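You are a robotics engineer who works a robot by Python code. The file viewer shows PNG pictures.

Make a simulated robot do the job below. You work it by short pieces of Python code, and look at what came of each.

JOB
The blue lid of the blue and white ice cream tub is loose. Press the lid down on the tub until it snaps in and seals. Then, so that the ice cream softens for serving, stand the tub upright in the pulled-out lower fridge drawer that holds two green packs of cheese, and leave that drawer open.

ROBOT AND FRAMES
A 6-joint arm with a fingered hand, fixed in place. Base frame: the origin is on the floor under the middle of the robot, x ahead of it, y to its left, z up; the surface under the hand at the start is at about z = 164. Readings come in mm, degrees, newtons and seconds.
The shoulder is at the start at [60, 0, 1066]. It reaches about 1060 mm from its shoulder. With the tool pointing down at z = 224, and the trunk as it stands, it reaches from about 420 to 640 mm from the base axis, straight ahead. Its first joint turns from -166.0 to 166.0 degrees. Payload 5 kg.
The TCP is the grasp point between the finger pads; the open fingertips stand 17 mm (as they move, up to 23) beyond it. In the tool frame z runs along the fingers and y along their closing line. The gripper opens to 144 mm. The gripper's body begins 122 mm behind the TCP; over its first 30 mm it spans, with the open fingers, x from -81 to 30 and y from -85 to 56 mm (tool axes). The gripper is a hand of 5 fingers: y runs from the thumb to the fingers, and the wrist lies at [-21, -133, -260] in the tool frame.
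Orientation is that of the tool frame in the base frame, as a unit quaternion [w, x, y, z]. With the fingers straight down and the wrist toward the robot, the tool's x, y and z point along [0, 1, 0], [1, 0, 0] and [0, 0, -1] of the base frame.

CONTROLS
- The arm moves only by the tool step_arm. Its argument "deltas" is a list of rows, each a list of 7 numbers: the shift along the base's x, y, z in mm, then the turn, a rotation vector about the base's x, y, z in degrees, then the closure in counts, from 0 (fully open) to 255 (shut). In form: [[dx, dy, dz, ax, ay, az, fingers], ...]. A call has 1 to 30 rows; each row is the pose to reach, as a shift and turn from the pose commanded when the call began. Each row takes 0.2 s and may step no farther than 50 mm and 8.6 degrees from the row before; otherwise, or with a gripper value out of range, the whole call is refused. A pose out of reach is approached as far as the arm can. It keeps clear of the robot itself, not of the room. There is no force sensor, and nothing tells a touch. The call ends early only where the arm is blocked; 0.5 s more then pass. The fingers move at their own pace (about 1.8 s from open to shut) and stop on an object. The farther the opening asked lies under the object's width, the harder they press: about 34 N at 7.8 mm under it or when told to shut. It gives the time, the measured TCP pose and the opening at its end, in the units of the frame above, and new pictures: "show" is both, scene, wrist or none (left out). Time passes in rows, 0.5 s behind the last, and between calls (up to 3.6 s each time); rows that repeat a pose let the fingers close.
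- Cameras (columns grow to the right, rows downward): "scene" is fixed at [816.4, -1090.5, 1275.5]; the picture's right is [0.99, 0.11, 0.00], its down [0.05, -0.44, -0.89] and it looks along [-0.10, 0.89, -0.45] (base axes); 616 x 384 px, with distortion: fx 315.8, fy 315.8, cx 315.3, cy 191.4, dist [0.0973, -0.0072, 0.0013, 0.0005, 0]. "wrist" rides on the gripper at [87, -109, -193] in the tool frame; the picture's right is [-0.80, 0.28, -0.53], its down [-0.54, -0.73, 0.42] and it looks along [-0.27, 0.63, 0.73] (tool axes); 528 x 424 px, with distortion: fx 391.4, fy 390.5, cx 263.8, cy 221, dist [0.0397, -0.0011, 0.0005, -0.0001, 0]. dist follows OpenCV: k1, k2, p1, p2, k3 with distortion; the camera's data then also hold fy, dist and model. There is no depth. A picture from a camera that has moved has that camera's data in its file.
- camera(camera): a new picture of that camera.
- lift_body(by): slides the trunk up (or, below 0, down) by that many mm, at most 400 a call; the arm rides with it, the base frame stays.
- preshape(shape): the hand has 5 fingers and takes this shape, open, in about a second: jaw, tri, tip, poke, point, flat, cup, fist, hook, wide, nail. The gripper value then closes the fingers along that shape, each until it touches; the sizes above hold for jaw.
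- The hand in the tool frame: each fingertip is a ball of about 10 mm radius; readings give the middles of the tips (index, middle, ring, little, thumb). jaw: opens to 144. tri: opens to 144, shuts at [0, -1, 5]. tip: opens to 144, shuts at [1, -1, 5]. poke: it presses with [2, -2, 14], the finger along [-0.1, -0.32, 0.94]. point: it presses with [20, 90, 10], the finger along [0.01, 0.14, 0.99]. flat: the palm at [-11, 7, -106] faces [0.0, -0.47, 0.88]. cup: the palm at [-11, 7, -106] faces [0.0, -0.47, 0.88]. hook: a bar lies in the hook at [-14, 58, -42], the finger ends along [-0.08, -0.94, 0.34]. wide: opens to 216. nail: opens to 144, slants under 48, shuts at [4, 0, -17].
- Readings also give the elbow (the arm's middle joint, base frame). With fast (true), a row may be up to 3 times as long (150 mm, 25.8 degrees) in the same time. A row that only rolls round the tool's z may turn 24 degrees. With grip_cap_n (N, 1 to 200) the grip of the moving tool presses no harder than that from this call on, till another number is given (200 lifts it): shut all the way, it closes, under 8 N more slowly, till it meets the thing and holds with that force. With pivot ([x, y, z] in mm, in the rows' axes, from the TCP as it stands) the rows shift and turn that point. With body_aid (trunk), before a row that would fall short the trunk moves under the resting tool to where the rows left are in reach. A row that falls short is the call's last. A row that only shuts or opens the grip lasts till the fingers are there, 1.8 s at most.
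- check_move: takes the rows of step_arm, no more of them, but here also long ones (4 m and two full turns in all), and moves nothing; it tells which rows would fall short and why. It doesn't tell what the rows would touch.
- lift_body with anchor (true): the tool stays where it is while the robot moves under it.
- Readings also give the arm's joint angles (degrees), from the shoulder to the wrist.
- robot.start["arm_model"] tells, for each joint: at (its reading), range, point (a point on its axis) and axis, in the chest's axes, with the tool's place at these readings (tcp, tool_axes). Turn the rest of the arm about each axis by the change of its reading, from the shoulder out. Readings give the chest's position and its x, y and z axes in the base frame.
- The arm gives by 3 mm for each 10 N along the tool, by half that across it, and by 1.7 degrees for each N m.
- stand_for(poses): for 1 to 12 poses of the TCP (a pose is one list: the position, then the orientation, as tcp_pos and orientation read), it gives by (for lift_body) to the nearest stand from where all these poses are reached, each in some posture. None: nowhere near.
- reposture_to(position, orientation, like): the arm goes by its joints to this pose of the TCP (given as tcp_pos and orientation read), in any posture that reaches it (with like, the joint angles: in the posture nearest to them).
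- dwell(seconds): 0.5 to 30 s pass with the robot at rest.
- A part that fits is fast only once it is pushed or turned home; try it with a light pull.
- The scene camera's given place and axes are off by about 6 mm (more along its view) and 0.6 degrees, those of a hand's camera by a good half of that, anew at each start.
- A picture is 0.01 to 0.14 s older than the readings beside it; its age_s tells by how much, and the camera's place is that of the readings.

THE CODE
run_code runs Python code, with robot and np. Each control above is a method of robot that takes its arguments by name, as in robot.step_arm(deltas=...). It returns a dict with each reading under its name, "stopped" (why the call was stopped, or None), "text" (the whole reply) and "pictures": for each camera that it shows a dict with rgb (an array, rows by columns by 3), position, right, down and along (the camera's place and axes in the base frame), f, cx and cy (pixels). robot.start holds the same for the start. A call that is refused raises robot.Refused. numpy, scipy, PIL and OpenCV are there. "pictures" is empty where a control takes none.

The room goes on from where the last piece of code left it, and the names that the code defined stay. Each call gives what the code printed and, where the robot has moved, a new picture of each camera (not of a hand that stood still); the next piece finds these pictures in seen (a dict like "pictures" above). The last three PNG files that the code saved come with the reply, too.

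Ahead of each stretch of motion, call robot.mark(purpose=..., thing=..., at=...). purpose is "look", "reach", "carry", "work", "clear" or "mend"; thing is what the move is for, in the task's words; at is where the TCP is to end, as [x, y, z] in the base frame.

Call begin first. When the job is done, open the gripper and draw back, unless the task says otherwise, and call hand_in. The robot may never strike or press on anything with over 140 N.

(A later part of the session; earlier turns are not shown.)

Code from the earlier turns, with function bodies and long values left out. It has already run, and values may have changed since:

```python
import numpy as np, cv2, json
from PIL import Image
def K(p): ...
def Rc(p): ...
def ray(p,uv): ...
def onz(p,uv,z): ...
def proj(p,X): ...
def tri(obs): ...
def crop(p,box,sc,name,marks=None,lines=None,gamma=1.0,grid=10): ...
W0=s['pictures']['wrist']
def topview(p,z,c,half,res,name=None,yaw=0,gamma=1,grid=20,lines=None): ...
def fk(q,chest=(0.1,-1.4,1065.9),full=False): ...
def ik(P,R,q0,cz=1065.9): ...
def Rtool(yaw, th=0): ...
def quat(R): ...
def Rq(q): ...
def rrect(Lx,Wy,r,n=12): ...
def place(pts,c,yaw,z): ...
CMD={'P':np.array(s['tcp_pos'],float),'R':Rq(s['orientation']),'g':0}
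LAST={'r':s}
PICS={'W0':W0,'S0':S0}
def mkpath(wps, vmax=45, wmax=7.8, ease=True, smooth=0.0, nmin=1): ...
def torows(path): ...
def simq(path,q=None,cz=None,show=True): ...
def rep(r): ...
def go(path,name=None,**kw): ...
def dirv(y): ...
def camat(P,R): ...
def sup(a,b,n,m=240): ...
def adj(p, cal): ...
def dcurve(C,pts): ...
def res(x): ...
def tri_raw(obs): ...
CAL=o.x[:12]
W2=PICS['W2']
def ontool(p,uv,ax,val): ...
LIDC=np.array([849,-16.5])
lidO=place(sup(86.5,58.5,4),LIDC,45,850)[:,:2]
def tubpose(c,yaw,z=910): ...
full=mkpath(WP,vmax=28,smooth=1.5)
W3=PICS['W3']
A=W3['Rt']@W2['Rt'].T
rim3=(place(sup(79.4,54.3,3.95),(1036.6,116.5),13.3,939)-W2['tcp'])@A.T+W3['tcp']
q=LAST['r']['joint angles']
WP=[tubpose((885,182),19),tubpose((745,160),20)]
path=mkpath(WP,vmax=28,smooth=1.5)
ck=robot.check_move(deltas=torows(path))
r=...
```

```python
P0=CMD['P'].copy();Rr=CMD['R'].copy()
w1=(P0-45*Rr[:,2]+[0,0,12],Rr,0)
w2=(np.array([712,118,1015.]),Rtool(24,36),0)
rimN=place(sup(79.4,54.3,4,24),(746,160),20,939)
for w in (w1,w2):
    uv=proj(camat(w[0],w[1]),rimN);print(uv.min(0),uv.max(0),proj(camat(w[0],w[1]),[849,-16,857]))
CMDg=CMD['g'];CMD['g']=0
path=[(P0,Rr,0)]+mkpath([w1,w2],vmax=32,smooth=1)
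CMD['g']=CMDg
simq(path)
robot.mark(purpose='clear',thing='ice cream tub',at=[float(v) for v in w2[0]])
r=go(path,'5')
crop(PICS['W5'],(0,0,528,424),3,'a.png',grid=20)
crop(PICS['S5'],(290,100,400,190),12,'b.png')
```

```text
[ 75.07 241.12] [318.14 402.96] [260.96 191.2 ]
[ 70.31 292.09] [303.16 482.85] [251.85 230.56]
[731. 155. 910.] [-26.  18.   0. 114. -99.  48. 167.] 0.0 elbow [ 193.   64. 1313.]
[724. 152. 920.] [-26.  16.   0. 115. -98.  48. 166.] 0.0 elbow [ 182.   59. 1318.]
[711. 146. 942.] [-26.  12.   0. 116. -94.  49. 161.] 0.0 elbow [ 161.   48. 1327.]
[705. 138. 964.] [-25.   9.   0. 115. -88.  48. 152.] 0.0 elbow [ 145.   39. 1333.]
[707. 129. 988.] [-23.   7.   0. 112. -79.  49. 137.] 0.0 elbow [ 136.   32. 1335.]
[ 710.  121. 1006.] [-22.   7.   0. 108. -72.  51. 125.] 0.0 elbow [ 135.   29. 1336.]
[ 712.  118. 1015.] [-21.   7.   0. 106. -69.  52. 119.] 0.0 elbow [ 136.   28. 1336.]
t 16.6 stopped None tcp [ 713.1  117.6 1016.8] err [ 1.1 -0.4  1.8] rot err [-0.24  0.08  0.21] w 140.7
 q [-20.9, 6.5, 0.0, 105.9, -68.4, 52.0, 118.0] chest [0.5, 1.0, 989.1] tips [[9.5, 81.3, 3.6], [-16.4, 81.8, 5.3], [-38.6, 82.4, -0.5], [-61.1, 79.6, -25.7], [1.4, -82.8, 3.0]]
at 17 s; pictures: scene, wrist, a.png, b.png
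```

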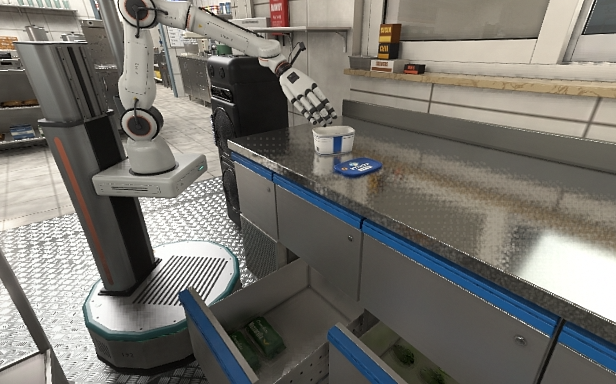

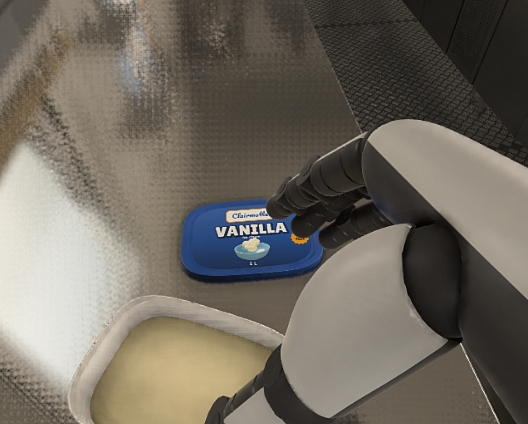

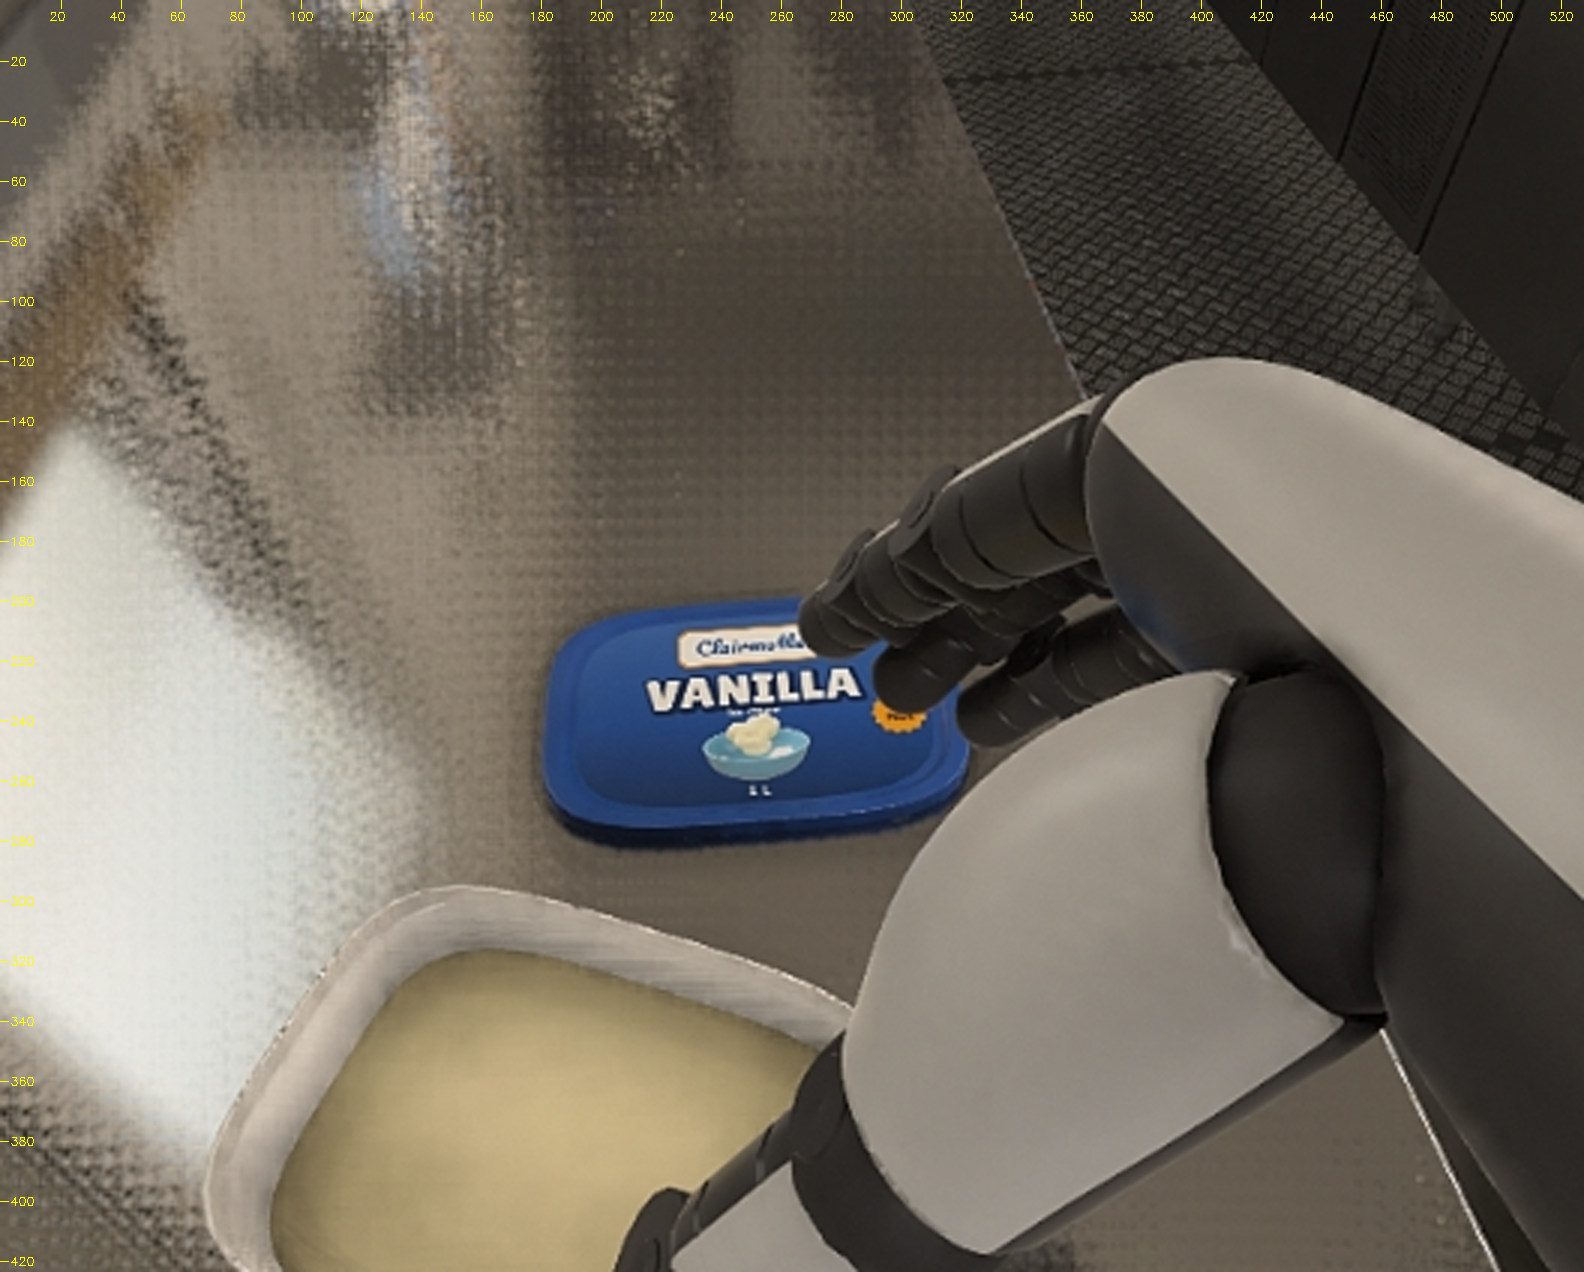

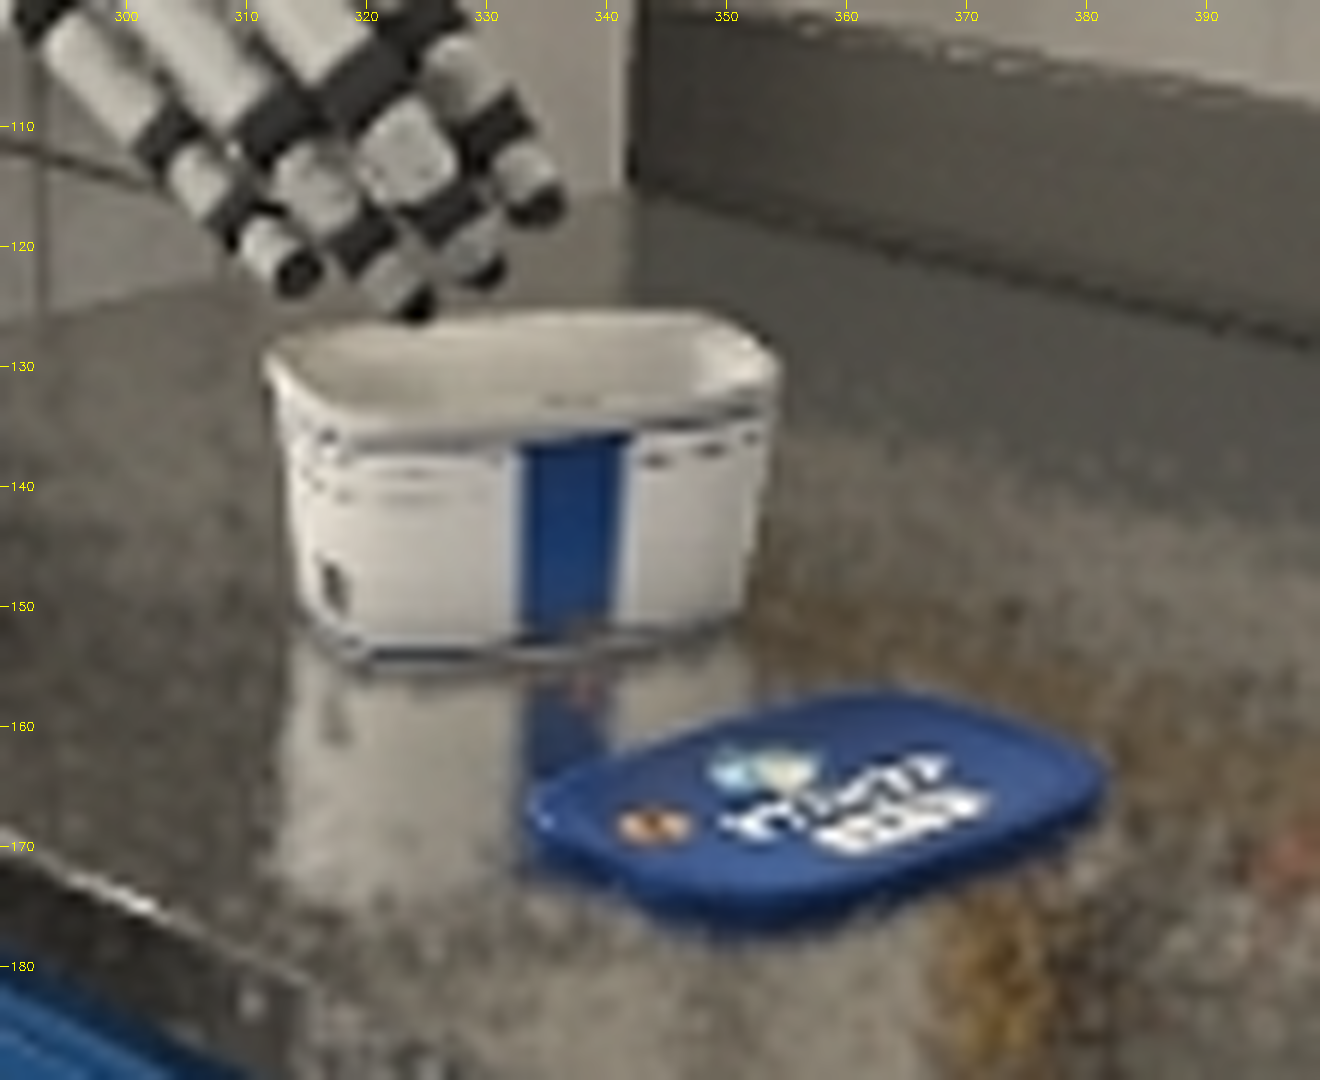

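```python
RL=Rtool(45,0)
path=mkpath([((815,20,990),Rtool(40,8),0),((849,-16.5,935),RL,0)],vmax=40,smooth=1.5)
simq(path)
for P,R,g in path: print(np.round(P+R@[0,-83,3]))
ck=robot.check_move(deltas=torows(path));print(ck['text'])
if 'every row is in reach' in ck['text']:
    robot.mark(purpose='reach',thing='blue lid',at=[849,-16.5,861])
    r=go(path,'6')
    crop(PICS['W6'],(0,0,528,424),3,'a.png',grid=20)
    crop(PICS['S6'],(290,90,400,190),11,'b.png')
```

```text
[ 723.  107. 1012.] [-19.   9.   0. 103. -66.  52. 112.] 0.0 elbow [ 147.   29. 1333.]
[ 746.   86. 1007.] [-16.  13.   0.  96. -59.  53.  97.] 0.0 elbow [ 175.   31. 1325.]
[ 769.   64. 1001.] [-13.  18.   0.  88. -55.  56.  82.] 0.0 elbow [ 205.   31. 1312.]
[791.  43. 994.] [-10.  24.   0.  79. -52.  61.  69.] 0.0 elbow [ 238.   31. 1295.]
[811.  23. 981.] [ -8.  31.   0.  71. -51.  65.  58.] 0.0 elbow [ 271.   29. 1274.]
[831.   3. 964.] [ -7.  37.   0.  62. -51.  69.  49.] 0.0 elbow [ 302.   27. 1249.]
[843. -10. 944.] [ -6.  41.   0.  58. -52.  70.  44.] 0.0 elbow [ 321.   25. 1229.]
[849. -16. 935.] [ -5.  43.   0.  55. -52.  70.  42.] 0.0 elbow [ 330.   24. 1219.]
[ 689.  183. 1009.]
[ 707.  159. 1003.]
[725. 134. 997.]
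[742. 110. 990.]
[759.  87. 977.]
[775.  65. 961.]
[785.  49. 941.]
[790.  42. 932.]
every row is in reach
fingertips at the last pose, as now bent (base frame): [[914.0, -68.0, 933.0], [896.0, -85.0, 932.0], [881.0, -102.0, 937.0], [863.0, -116.0, 963.0], [792.0, 43.0, 934.0]]
t 19.4 stopped None tcp [850.1 -15.1 935. ] err [1.1 1.4 0. ] rot err [ 0.04 -0.11  0.03] w 140.7
 q [-5.3, 42.9, 0.0, 55.9, -51.7, 70.0, 42.3] chest [1.2, -0.3, 988.8] tips [[9.3, 80.8, 4.1], [-16.4, 81.8, 5.3], [-38.6, 82.4, -0.5], [-61.1, 79.6, -25.7], [1.4, -82.8, 3.0]]
at 19 s; pictures: scene, wrist, a.png, b.png
```

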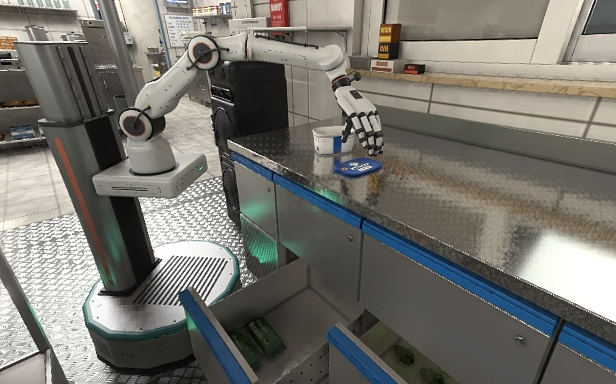

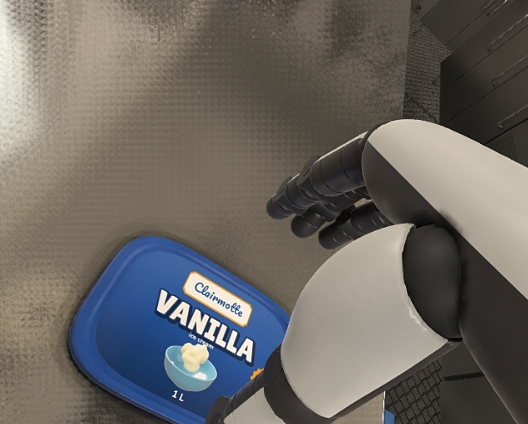

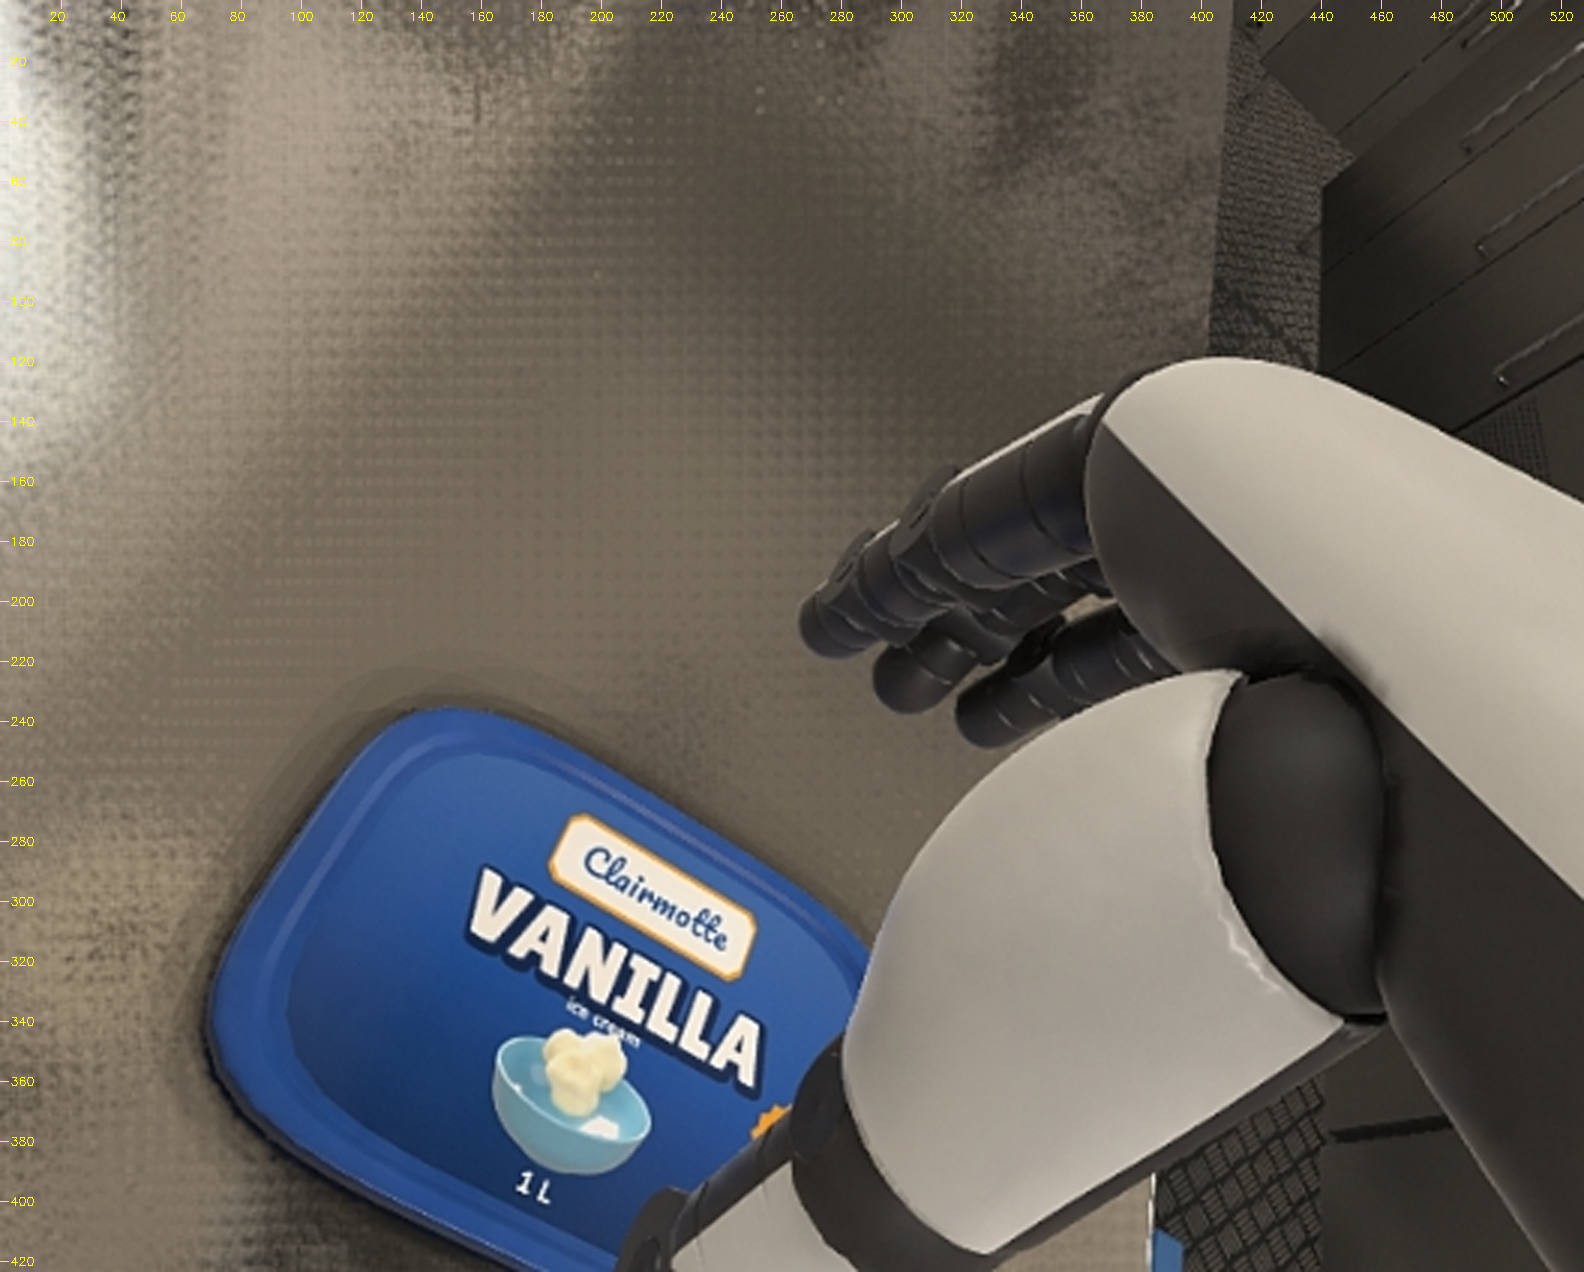

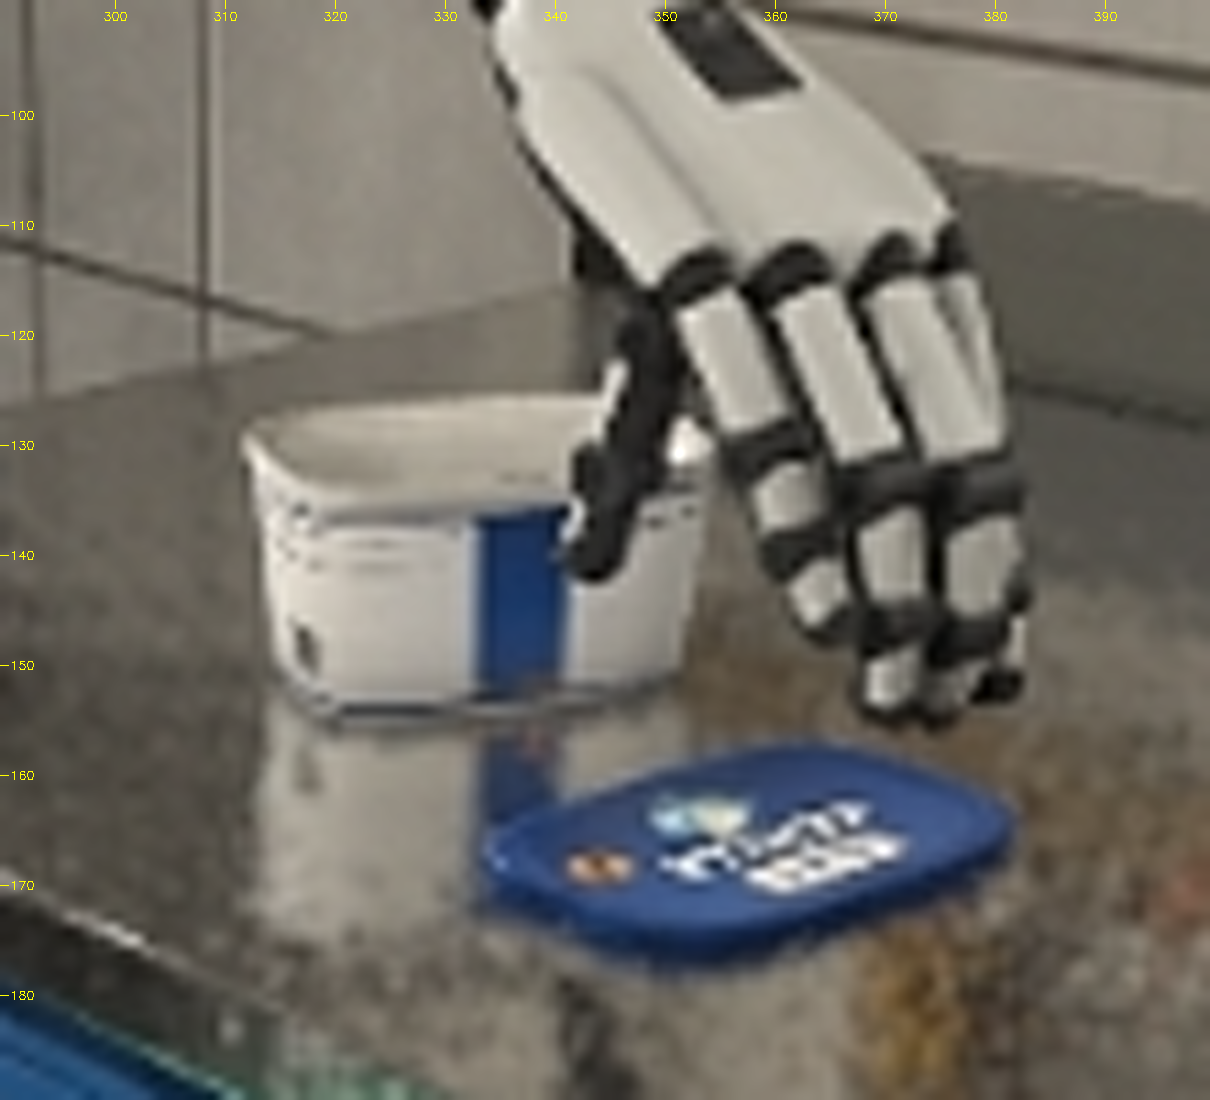

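```python
W4,W5,W6=PICS['W4'],PICS['W5'],PICS['W6']
for k in ('W0','W1','W2','W3','W4','W5','W6'):
    p=PICS[k];print(k,p['Rt'].T@(p['position']-p['tcp']),(Rc(p)@p['Rt']).round(4).ravel(),p['age_s'])
ims=[topview(adj(PICS[k],CAL),857,(849,-16.5),100,.25,None,yaw=225) for k in('W0','W4','W5','W6')]
Image.fromarray(np.vstack([np.hstack([i[100:700] for i in ims[:2]]),np.hstack([i[100:700] for i in ims[2:]])])).save('a.png')
crop(W5,(170,185,335,300),9,'b.png',gamma=.6)
crop(W6,(55,225,300,424),6,'c.png',gamma=.6)
```

```text
W0 [  86.8 -108.7 -193.5] [-0.8   0.28 -0.53 -0.54 -0.73  0.42 -0.27  0.63  0.73] 0.034
W1 [  88.09 -108.12 -192.75] [-0.8   0.28 -0.53 -0.54 -0.73  0.42 -0.27  0.63  0.73] 0.035
W2 [  88.6  -109.38 -192.38] [-0.8   0.28 -0.53 -0.54 -0.73  0.42 -0.27  0.63  0.73] 0.039
W3 [  86.87 -108.06 -191.81] [-0.8   0.28 -0.53 -0.54 -0.73  0.42 -0.27  0.63  0.73] 0.02
W4 [  87.03 -108.   -192.95] [-0.8   0.28 -0.53 -0.54 -0.73  0.42 -0.27  0.63  0.73] 0.034
W5 [  88.33 -107.25 -192.83] [-0.8   0.29 -0.53 -0.54 -0.73  0.42 -0.27  0.63  0.73] 0.04
W6 [  87.31 -107.93 -193.62] [-0.8   0.28 -0.53 -0.54 -0.73  0.42 -0.27  0.63  0.73] 0.028
at 19 s; pictures: a.png, b.png, c.png
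```

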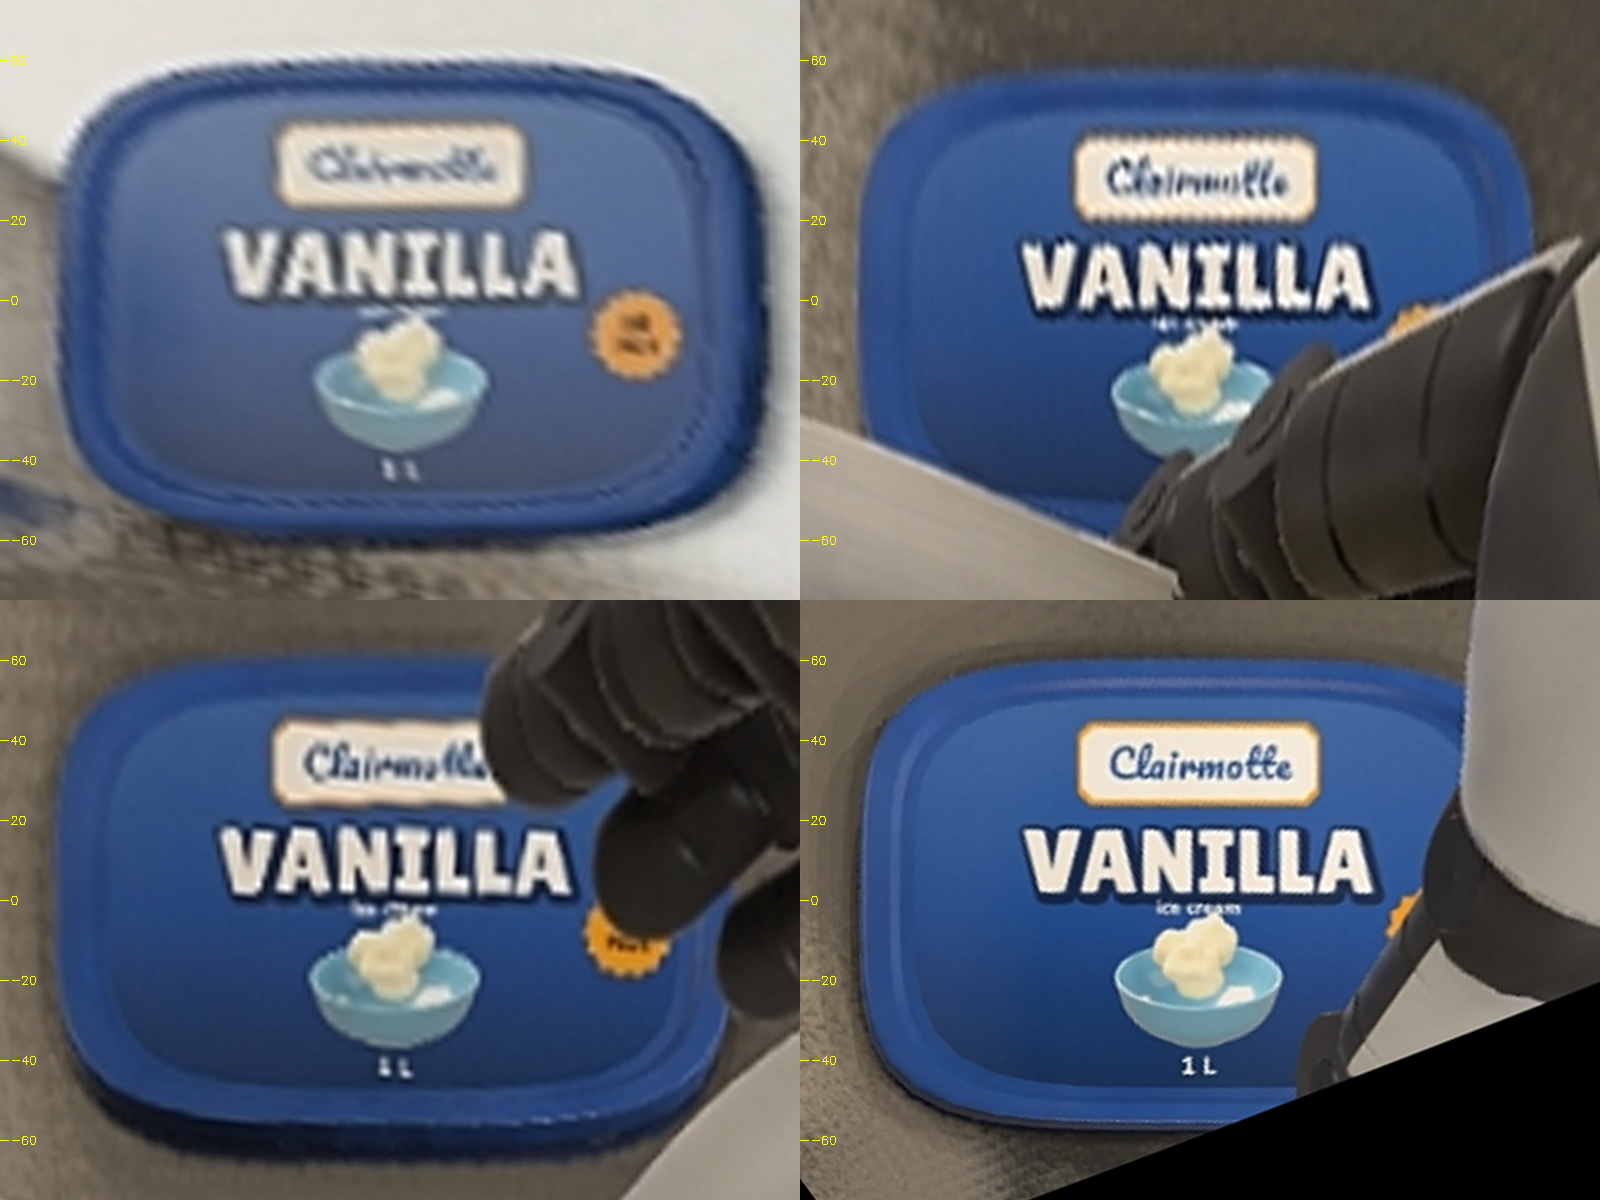

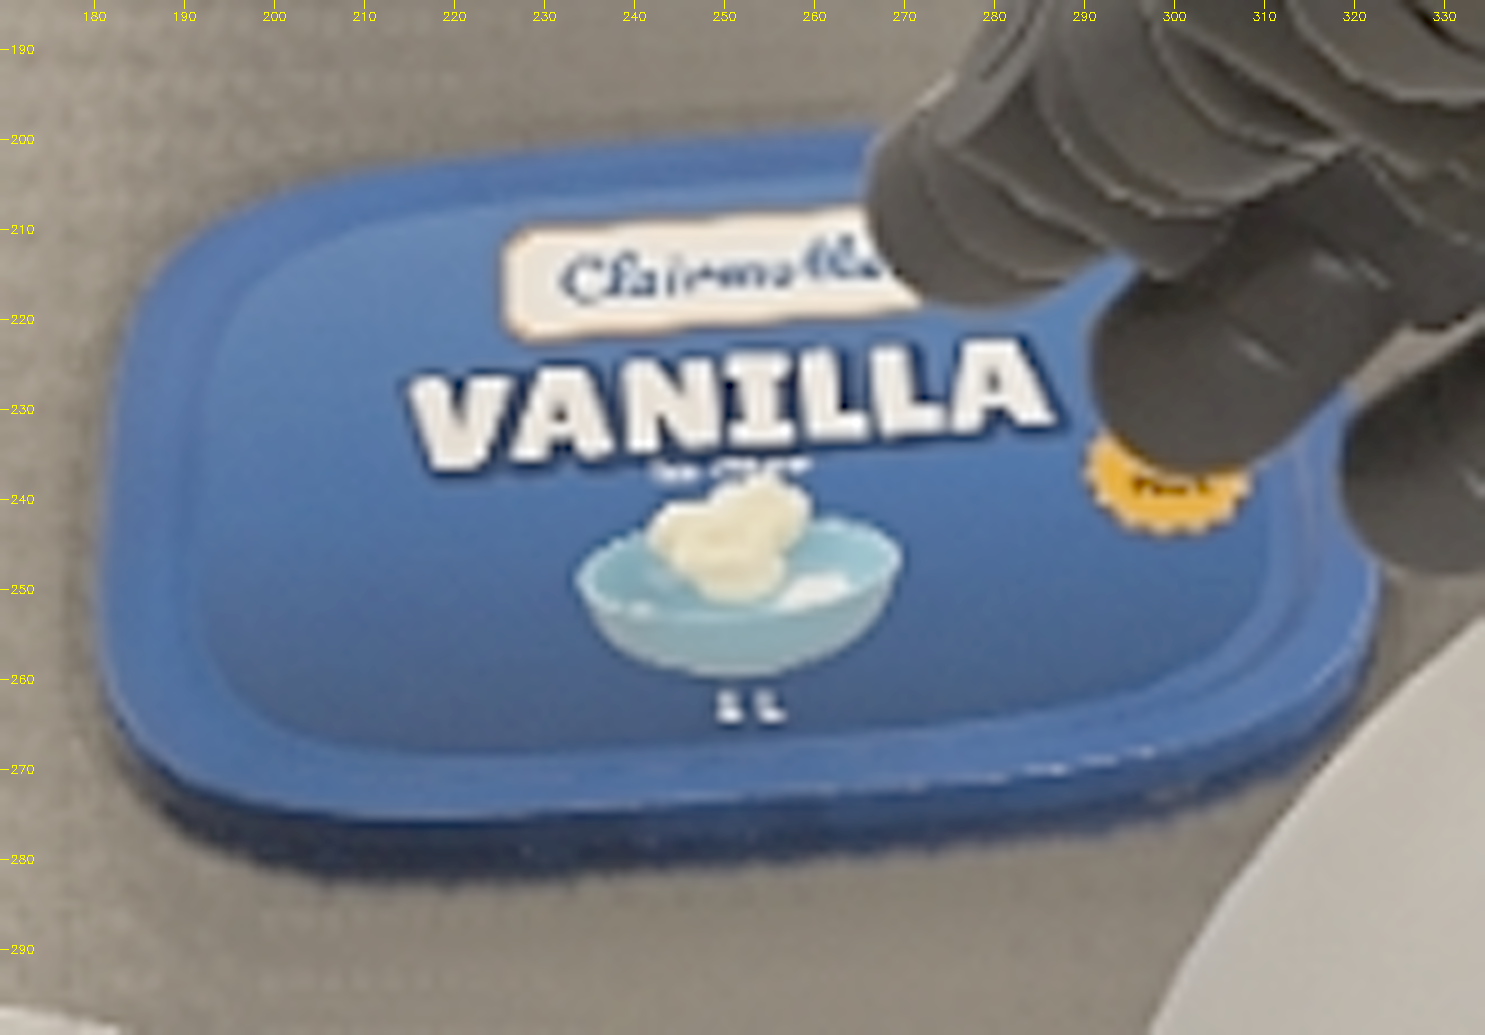

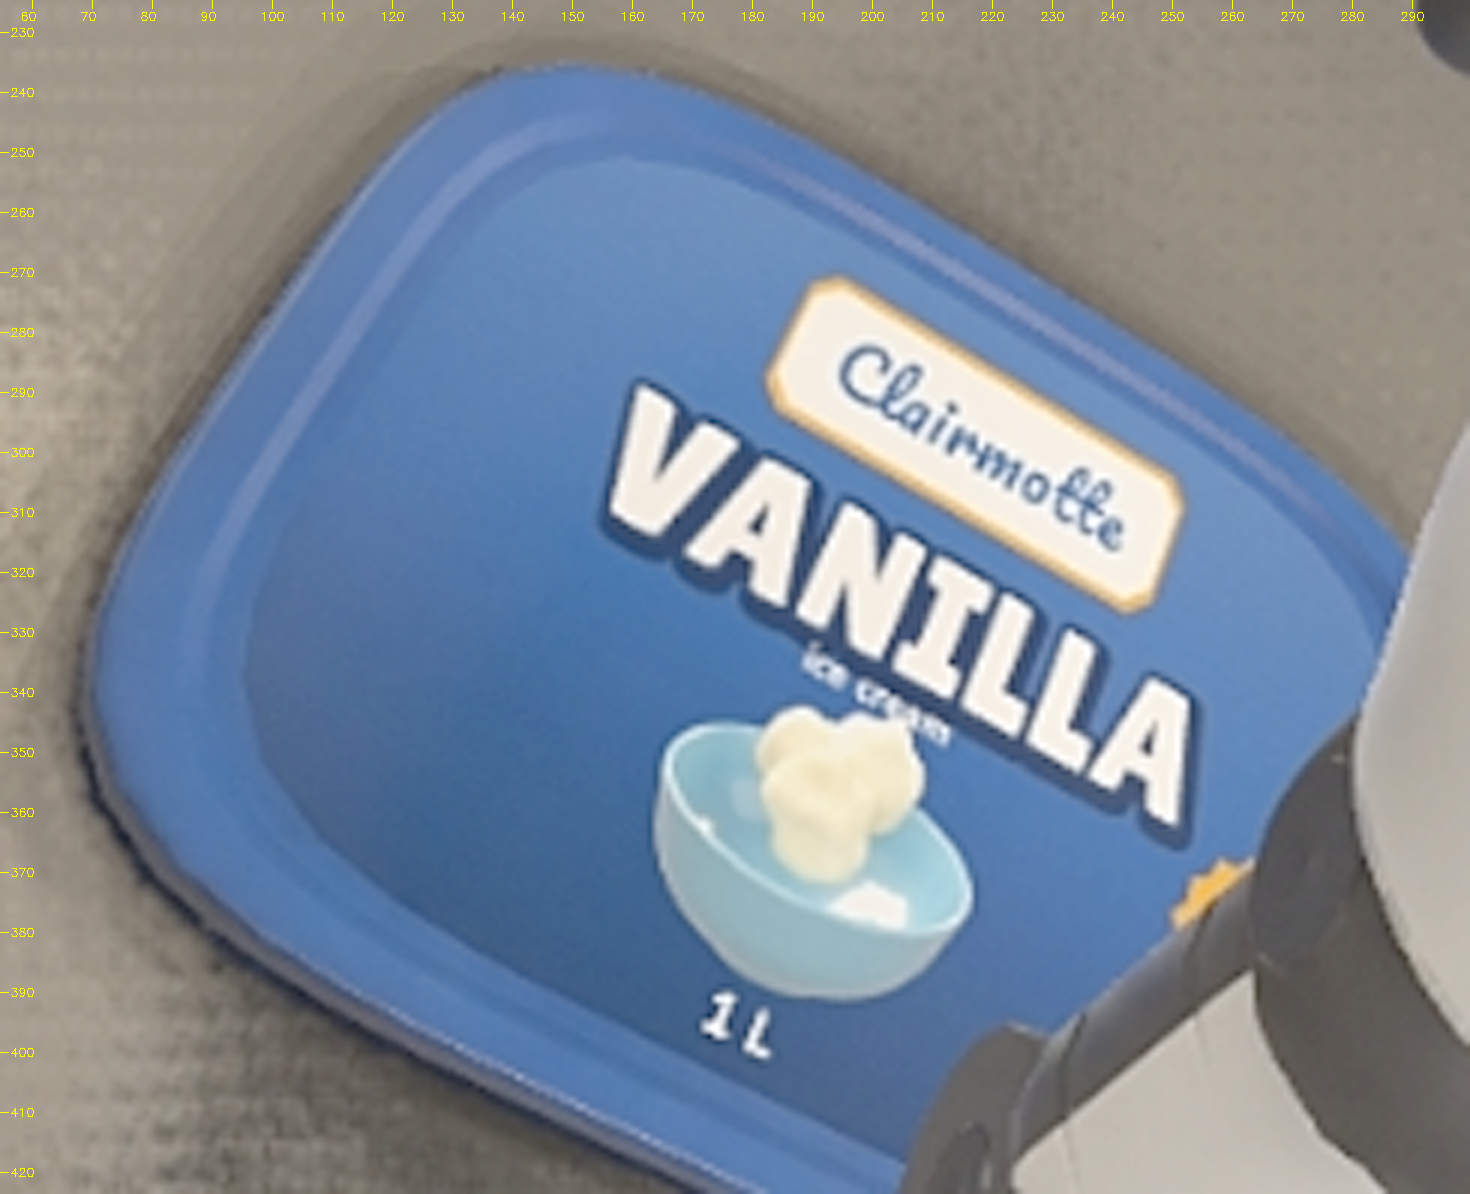

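```python
from scipy import ndimage as ndi
def gray(im): return im[...,0].astype(np.float32)*.6+im[...,1].astype(np.float32)*.4
RES=.25;HALF=100
def lid2w(ab,c,yaw,z):
    return place(np.array(ab,float).reshape(-1,2),c,yaw,z)
TEMPL=topview(adj(W6,CAL),857,(849,-16.5),HALF,RES,None,yaw=225,grid=0)
# patches (a,b,half a,half b) in the template's axes
PATCH={'V':(-37,10,10,12),'N':(-8,10,10,10),'A':(34,10,11,11),'C':(-23,34,11,13),'e':(23,34,10,13),'bl':(-15,-21,9,10),'sc':(0,-13,12,10),'1L':(0,-39,9,6),'br':(15,-23,9,9)}
def match(p,z,c,yaw,keys,blur=2,srch=5):
    im=gray(topview(p,z,c,HALF,RES,None,yaw=yaw,grid=0));T=ndi.gaussian_filter(gray(TEMPL),blur);out={}
    for k in keys:
        a,b,ha,hb=PATCH[k];i,j=int((HALF-b)/RES),int((HALF+a)/RES);hi,hj=int(hb/RES),int(ha/RES);m=int(srch/RES)
        sc=cv2.matchTemplate(im[i-hi-m:i+hi+m,j-hj-m:j+hj+m],T[i-hi:i+hi,j-hj:j+hj],cv2.TM_CCOEFF_NORMED)
        y,x=np.unravel_index(sc.argmax(),sc.shape)
        sub=lambda l,c_,r:(l-r)/(2*(l-2*c_+r))
        if 0<y<2*m and 0<x<2*m:
            xx=x+sub(*sc[y,x-1:x+2]);yy=y+sub(*sc[y-1:y+2,x])
            out[k]=(proj(p,lid2w((a+(xx-m)*RES,b-(yy-m)*RES),c,yaw,z))[0],sc.max())
    return out
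VIS={'W0':list(PATCH),'W4':['V','N','A','C','e','bl'],'W5':['V','N','A','C','bl','sc','1L','br'],'W6':list(PATCH),'S0':['sc','N','e','C']}
OBS={k:match(adj(PICS[k],CAL),857,(849,-16.5),225,v,blur={'W6':.1,'S0':14,'W0':3.5}.get(k,2.5),srch=8 if k=='S0' else 5) for k,v in VIS.items()}
for k in OBS: print(k,{a:(np.round(b[0],1).tolist(),round(float(b[1]),2)) for a,b in OBS[k].items()})
def snap(img,C,w=3,mode='edge',step=6,ok=None,sig=.6):
    # subpixel edge/ridge along normals of the closed image curve C
    out=[];H,Wd=img.shape
    for i in range(1,len(C)-1,step):
        t=C[i+1]-C[i-1];t/=np.linalg.norm(t);n=np.array([t[1],-t[0]])
        if not(w+1<C[i][0]<Wd-w-2 and w+1<C[i][1]<H-w-2):continue
        if ok is not None and not ok(C[i]):continue
        ss=np.arange(-w-2,w+2.01,.1)
        pr=np.mean([ndi.map_coordinates(img,[C[i][1]+ss*n[1]+k*t[1],C[i][0]+ss*n[0]+k*t[0]],order=3,prefilter=True) for k in(-2,-1,0,1,2)],0)
        g=np.abs(ndi.gaussian_filter1d(pr,sig*10,order=1)) if mode=='edge' else -ndi.gaussian_filter1d(pr,sig*10,order=2)
        g[np.abs(ss)>w]=-1e9;j=g.argmax()
        if abs(ss[j])<w-.15: out.append(C[i]+ss[j]*n)
    return np.array(out)
blue=lambda p:p['rgb'][...,2].astype(np.float32)-p['rgb'][...,0]
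lidtop=place(sup(85,58,4),(849,-16.5),45,858)
E6=snap(blue(W6),proj(adj(W6,CAL),lidtop),4,ok=lambda c:c[0]<284 and (c[1]<325 and c[0]>72 ) ,step=4)
E6b=np.array([(70.3,340),(72,351),(78,362),(90,376),(110,389),(130,398.7),(150,408),(170,417.3)])
E5=snap(blue(W5),proj(adj(W5,CAL),lidtop),3,ok=lambda c:c[0]<262 and c[1]<255,step=4)
E5b=np.array([(184,265.5),(191,272),(200,274.6),(215,275.6),(240,274.3),(260,272.6),(280,270.6),(297,268),(310,263),(318,256.5)])
E5c=np.array([(191,277.8),(200,281.3),(215,282.8),(240,281.6),(260,279.7),(280,277.4),(297,274.6),(310,270)])
E4=snap(blue(W4),proj(adj(W4,CAL),lidtop),4,ok=lambda c:c[0]<350 and c[1]<200 and (c[1]<135 or c[0]<300),step=4)
E0=snap(blue(W0),proj(adj(W0,CAL),lidtop),3,ok=lambda c:c[0]>68 and c[1]<100 and c[1]<c[0]*1.0-25,step=4)
crop(W6,(55,225,300,424),5,'a.png',marks=np.r_[E6,E6b],gamma=.7)
crop(W5,(55,185,335,424),5,'b.png',marks=np.r_[E5,E5b,E5c],gamma=.7)
crop(W4,(190,115,365,215),6,'c.png',marks=E4,gamma=.7)
```

```text
W0 {'V': ([101.0, 60.1], 0.98), 'N': ([106.0, 74.6], 0.98), 'A': ([113.2, 96.1], 0.98), 'C': ([118.3, 68.9], 0.99), 'e': ([126.2, 91.8], 0.99), 'bl': ([84.5, 68.6], 0.99), 'sc': ([92.4, 77.0], 0.99), '1L': ([74.6, 74.9], 0.94), 'br': ([88.2, 84.1], 0.99)}
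W4 {'V': ([245.8, 172.1], 0.99), 'N': ([271.8, 164.9], 0.98), 'A': ([310.0, 154.2], 0.98), 'C': ([255.6, 156.1], 0.98), 'e': ([295.6, 144.9], 0.98), 'bl': ([269.8, 184.2], 0.99)}
W5 {'V': ([220.5, 231.2], 0.98), 'N': ([244.1, 229.2], 0.98), 'A': ([278.1, 226.8], 0.98), 'C': ([231.4, 215.9], 0.98), 'bl': ([239.2, 249.7], 0.99), 'sc': ([251.6, 243.5], 0.99), '1L': ([252.9, 261.1], 0.96), 'br': ([264.9, 249.1], 0.99)}
W6 {'V': ([164.9, 302.2], 1.0), 'N': ([198.5, 321.0], 1.0), 'A': ([244.0, 346.6], 1.0), 'C': ([194.3, 284.4], 1.0), 'e': ([242.3, 312.8], 1.0), 'bl': ([172.5, 356.1], 1.0), 'sc': ([195.4, 354.9], 1.0), '1L': ([180.0, 391.7], 1.0), 'br': ([207.6, 377.9], 1.0)}
S0 {'sc': ([355.0, 164.2], 0.89), 'N': ([360.4, 165.7], 0.78), 'e': ([359.9, 169.5], 0.95), 'C': ([369.2, 166.3], 0.92)}
at 19 s; pictures: a.png, b.png, c.png
```

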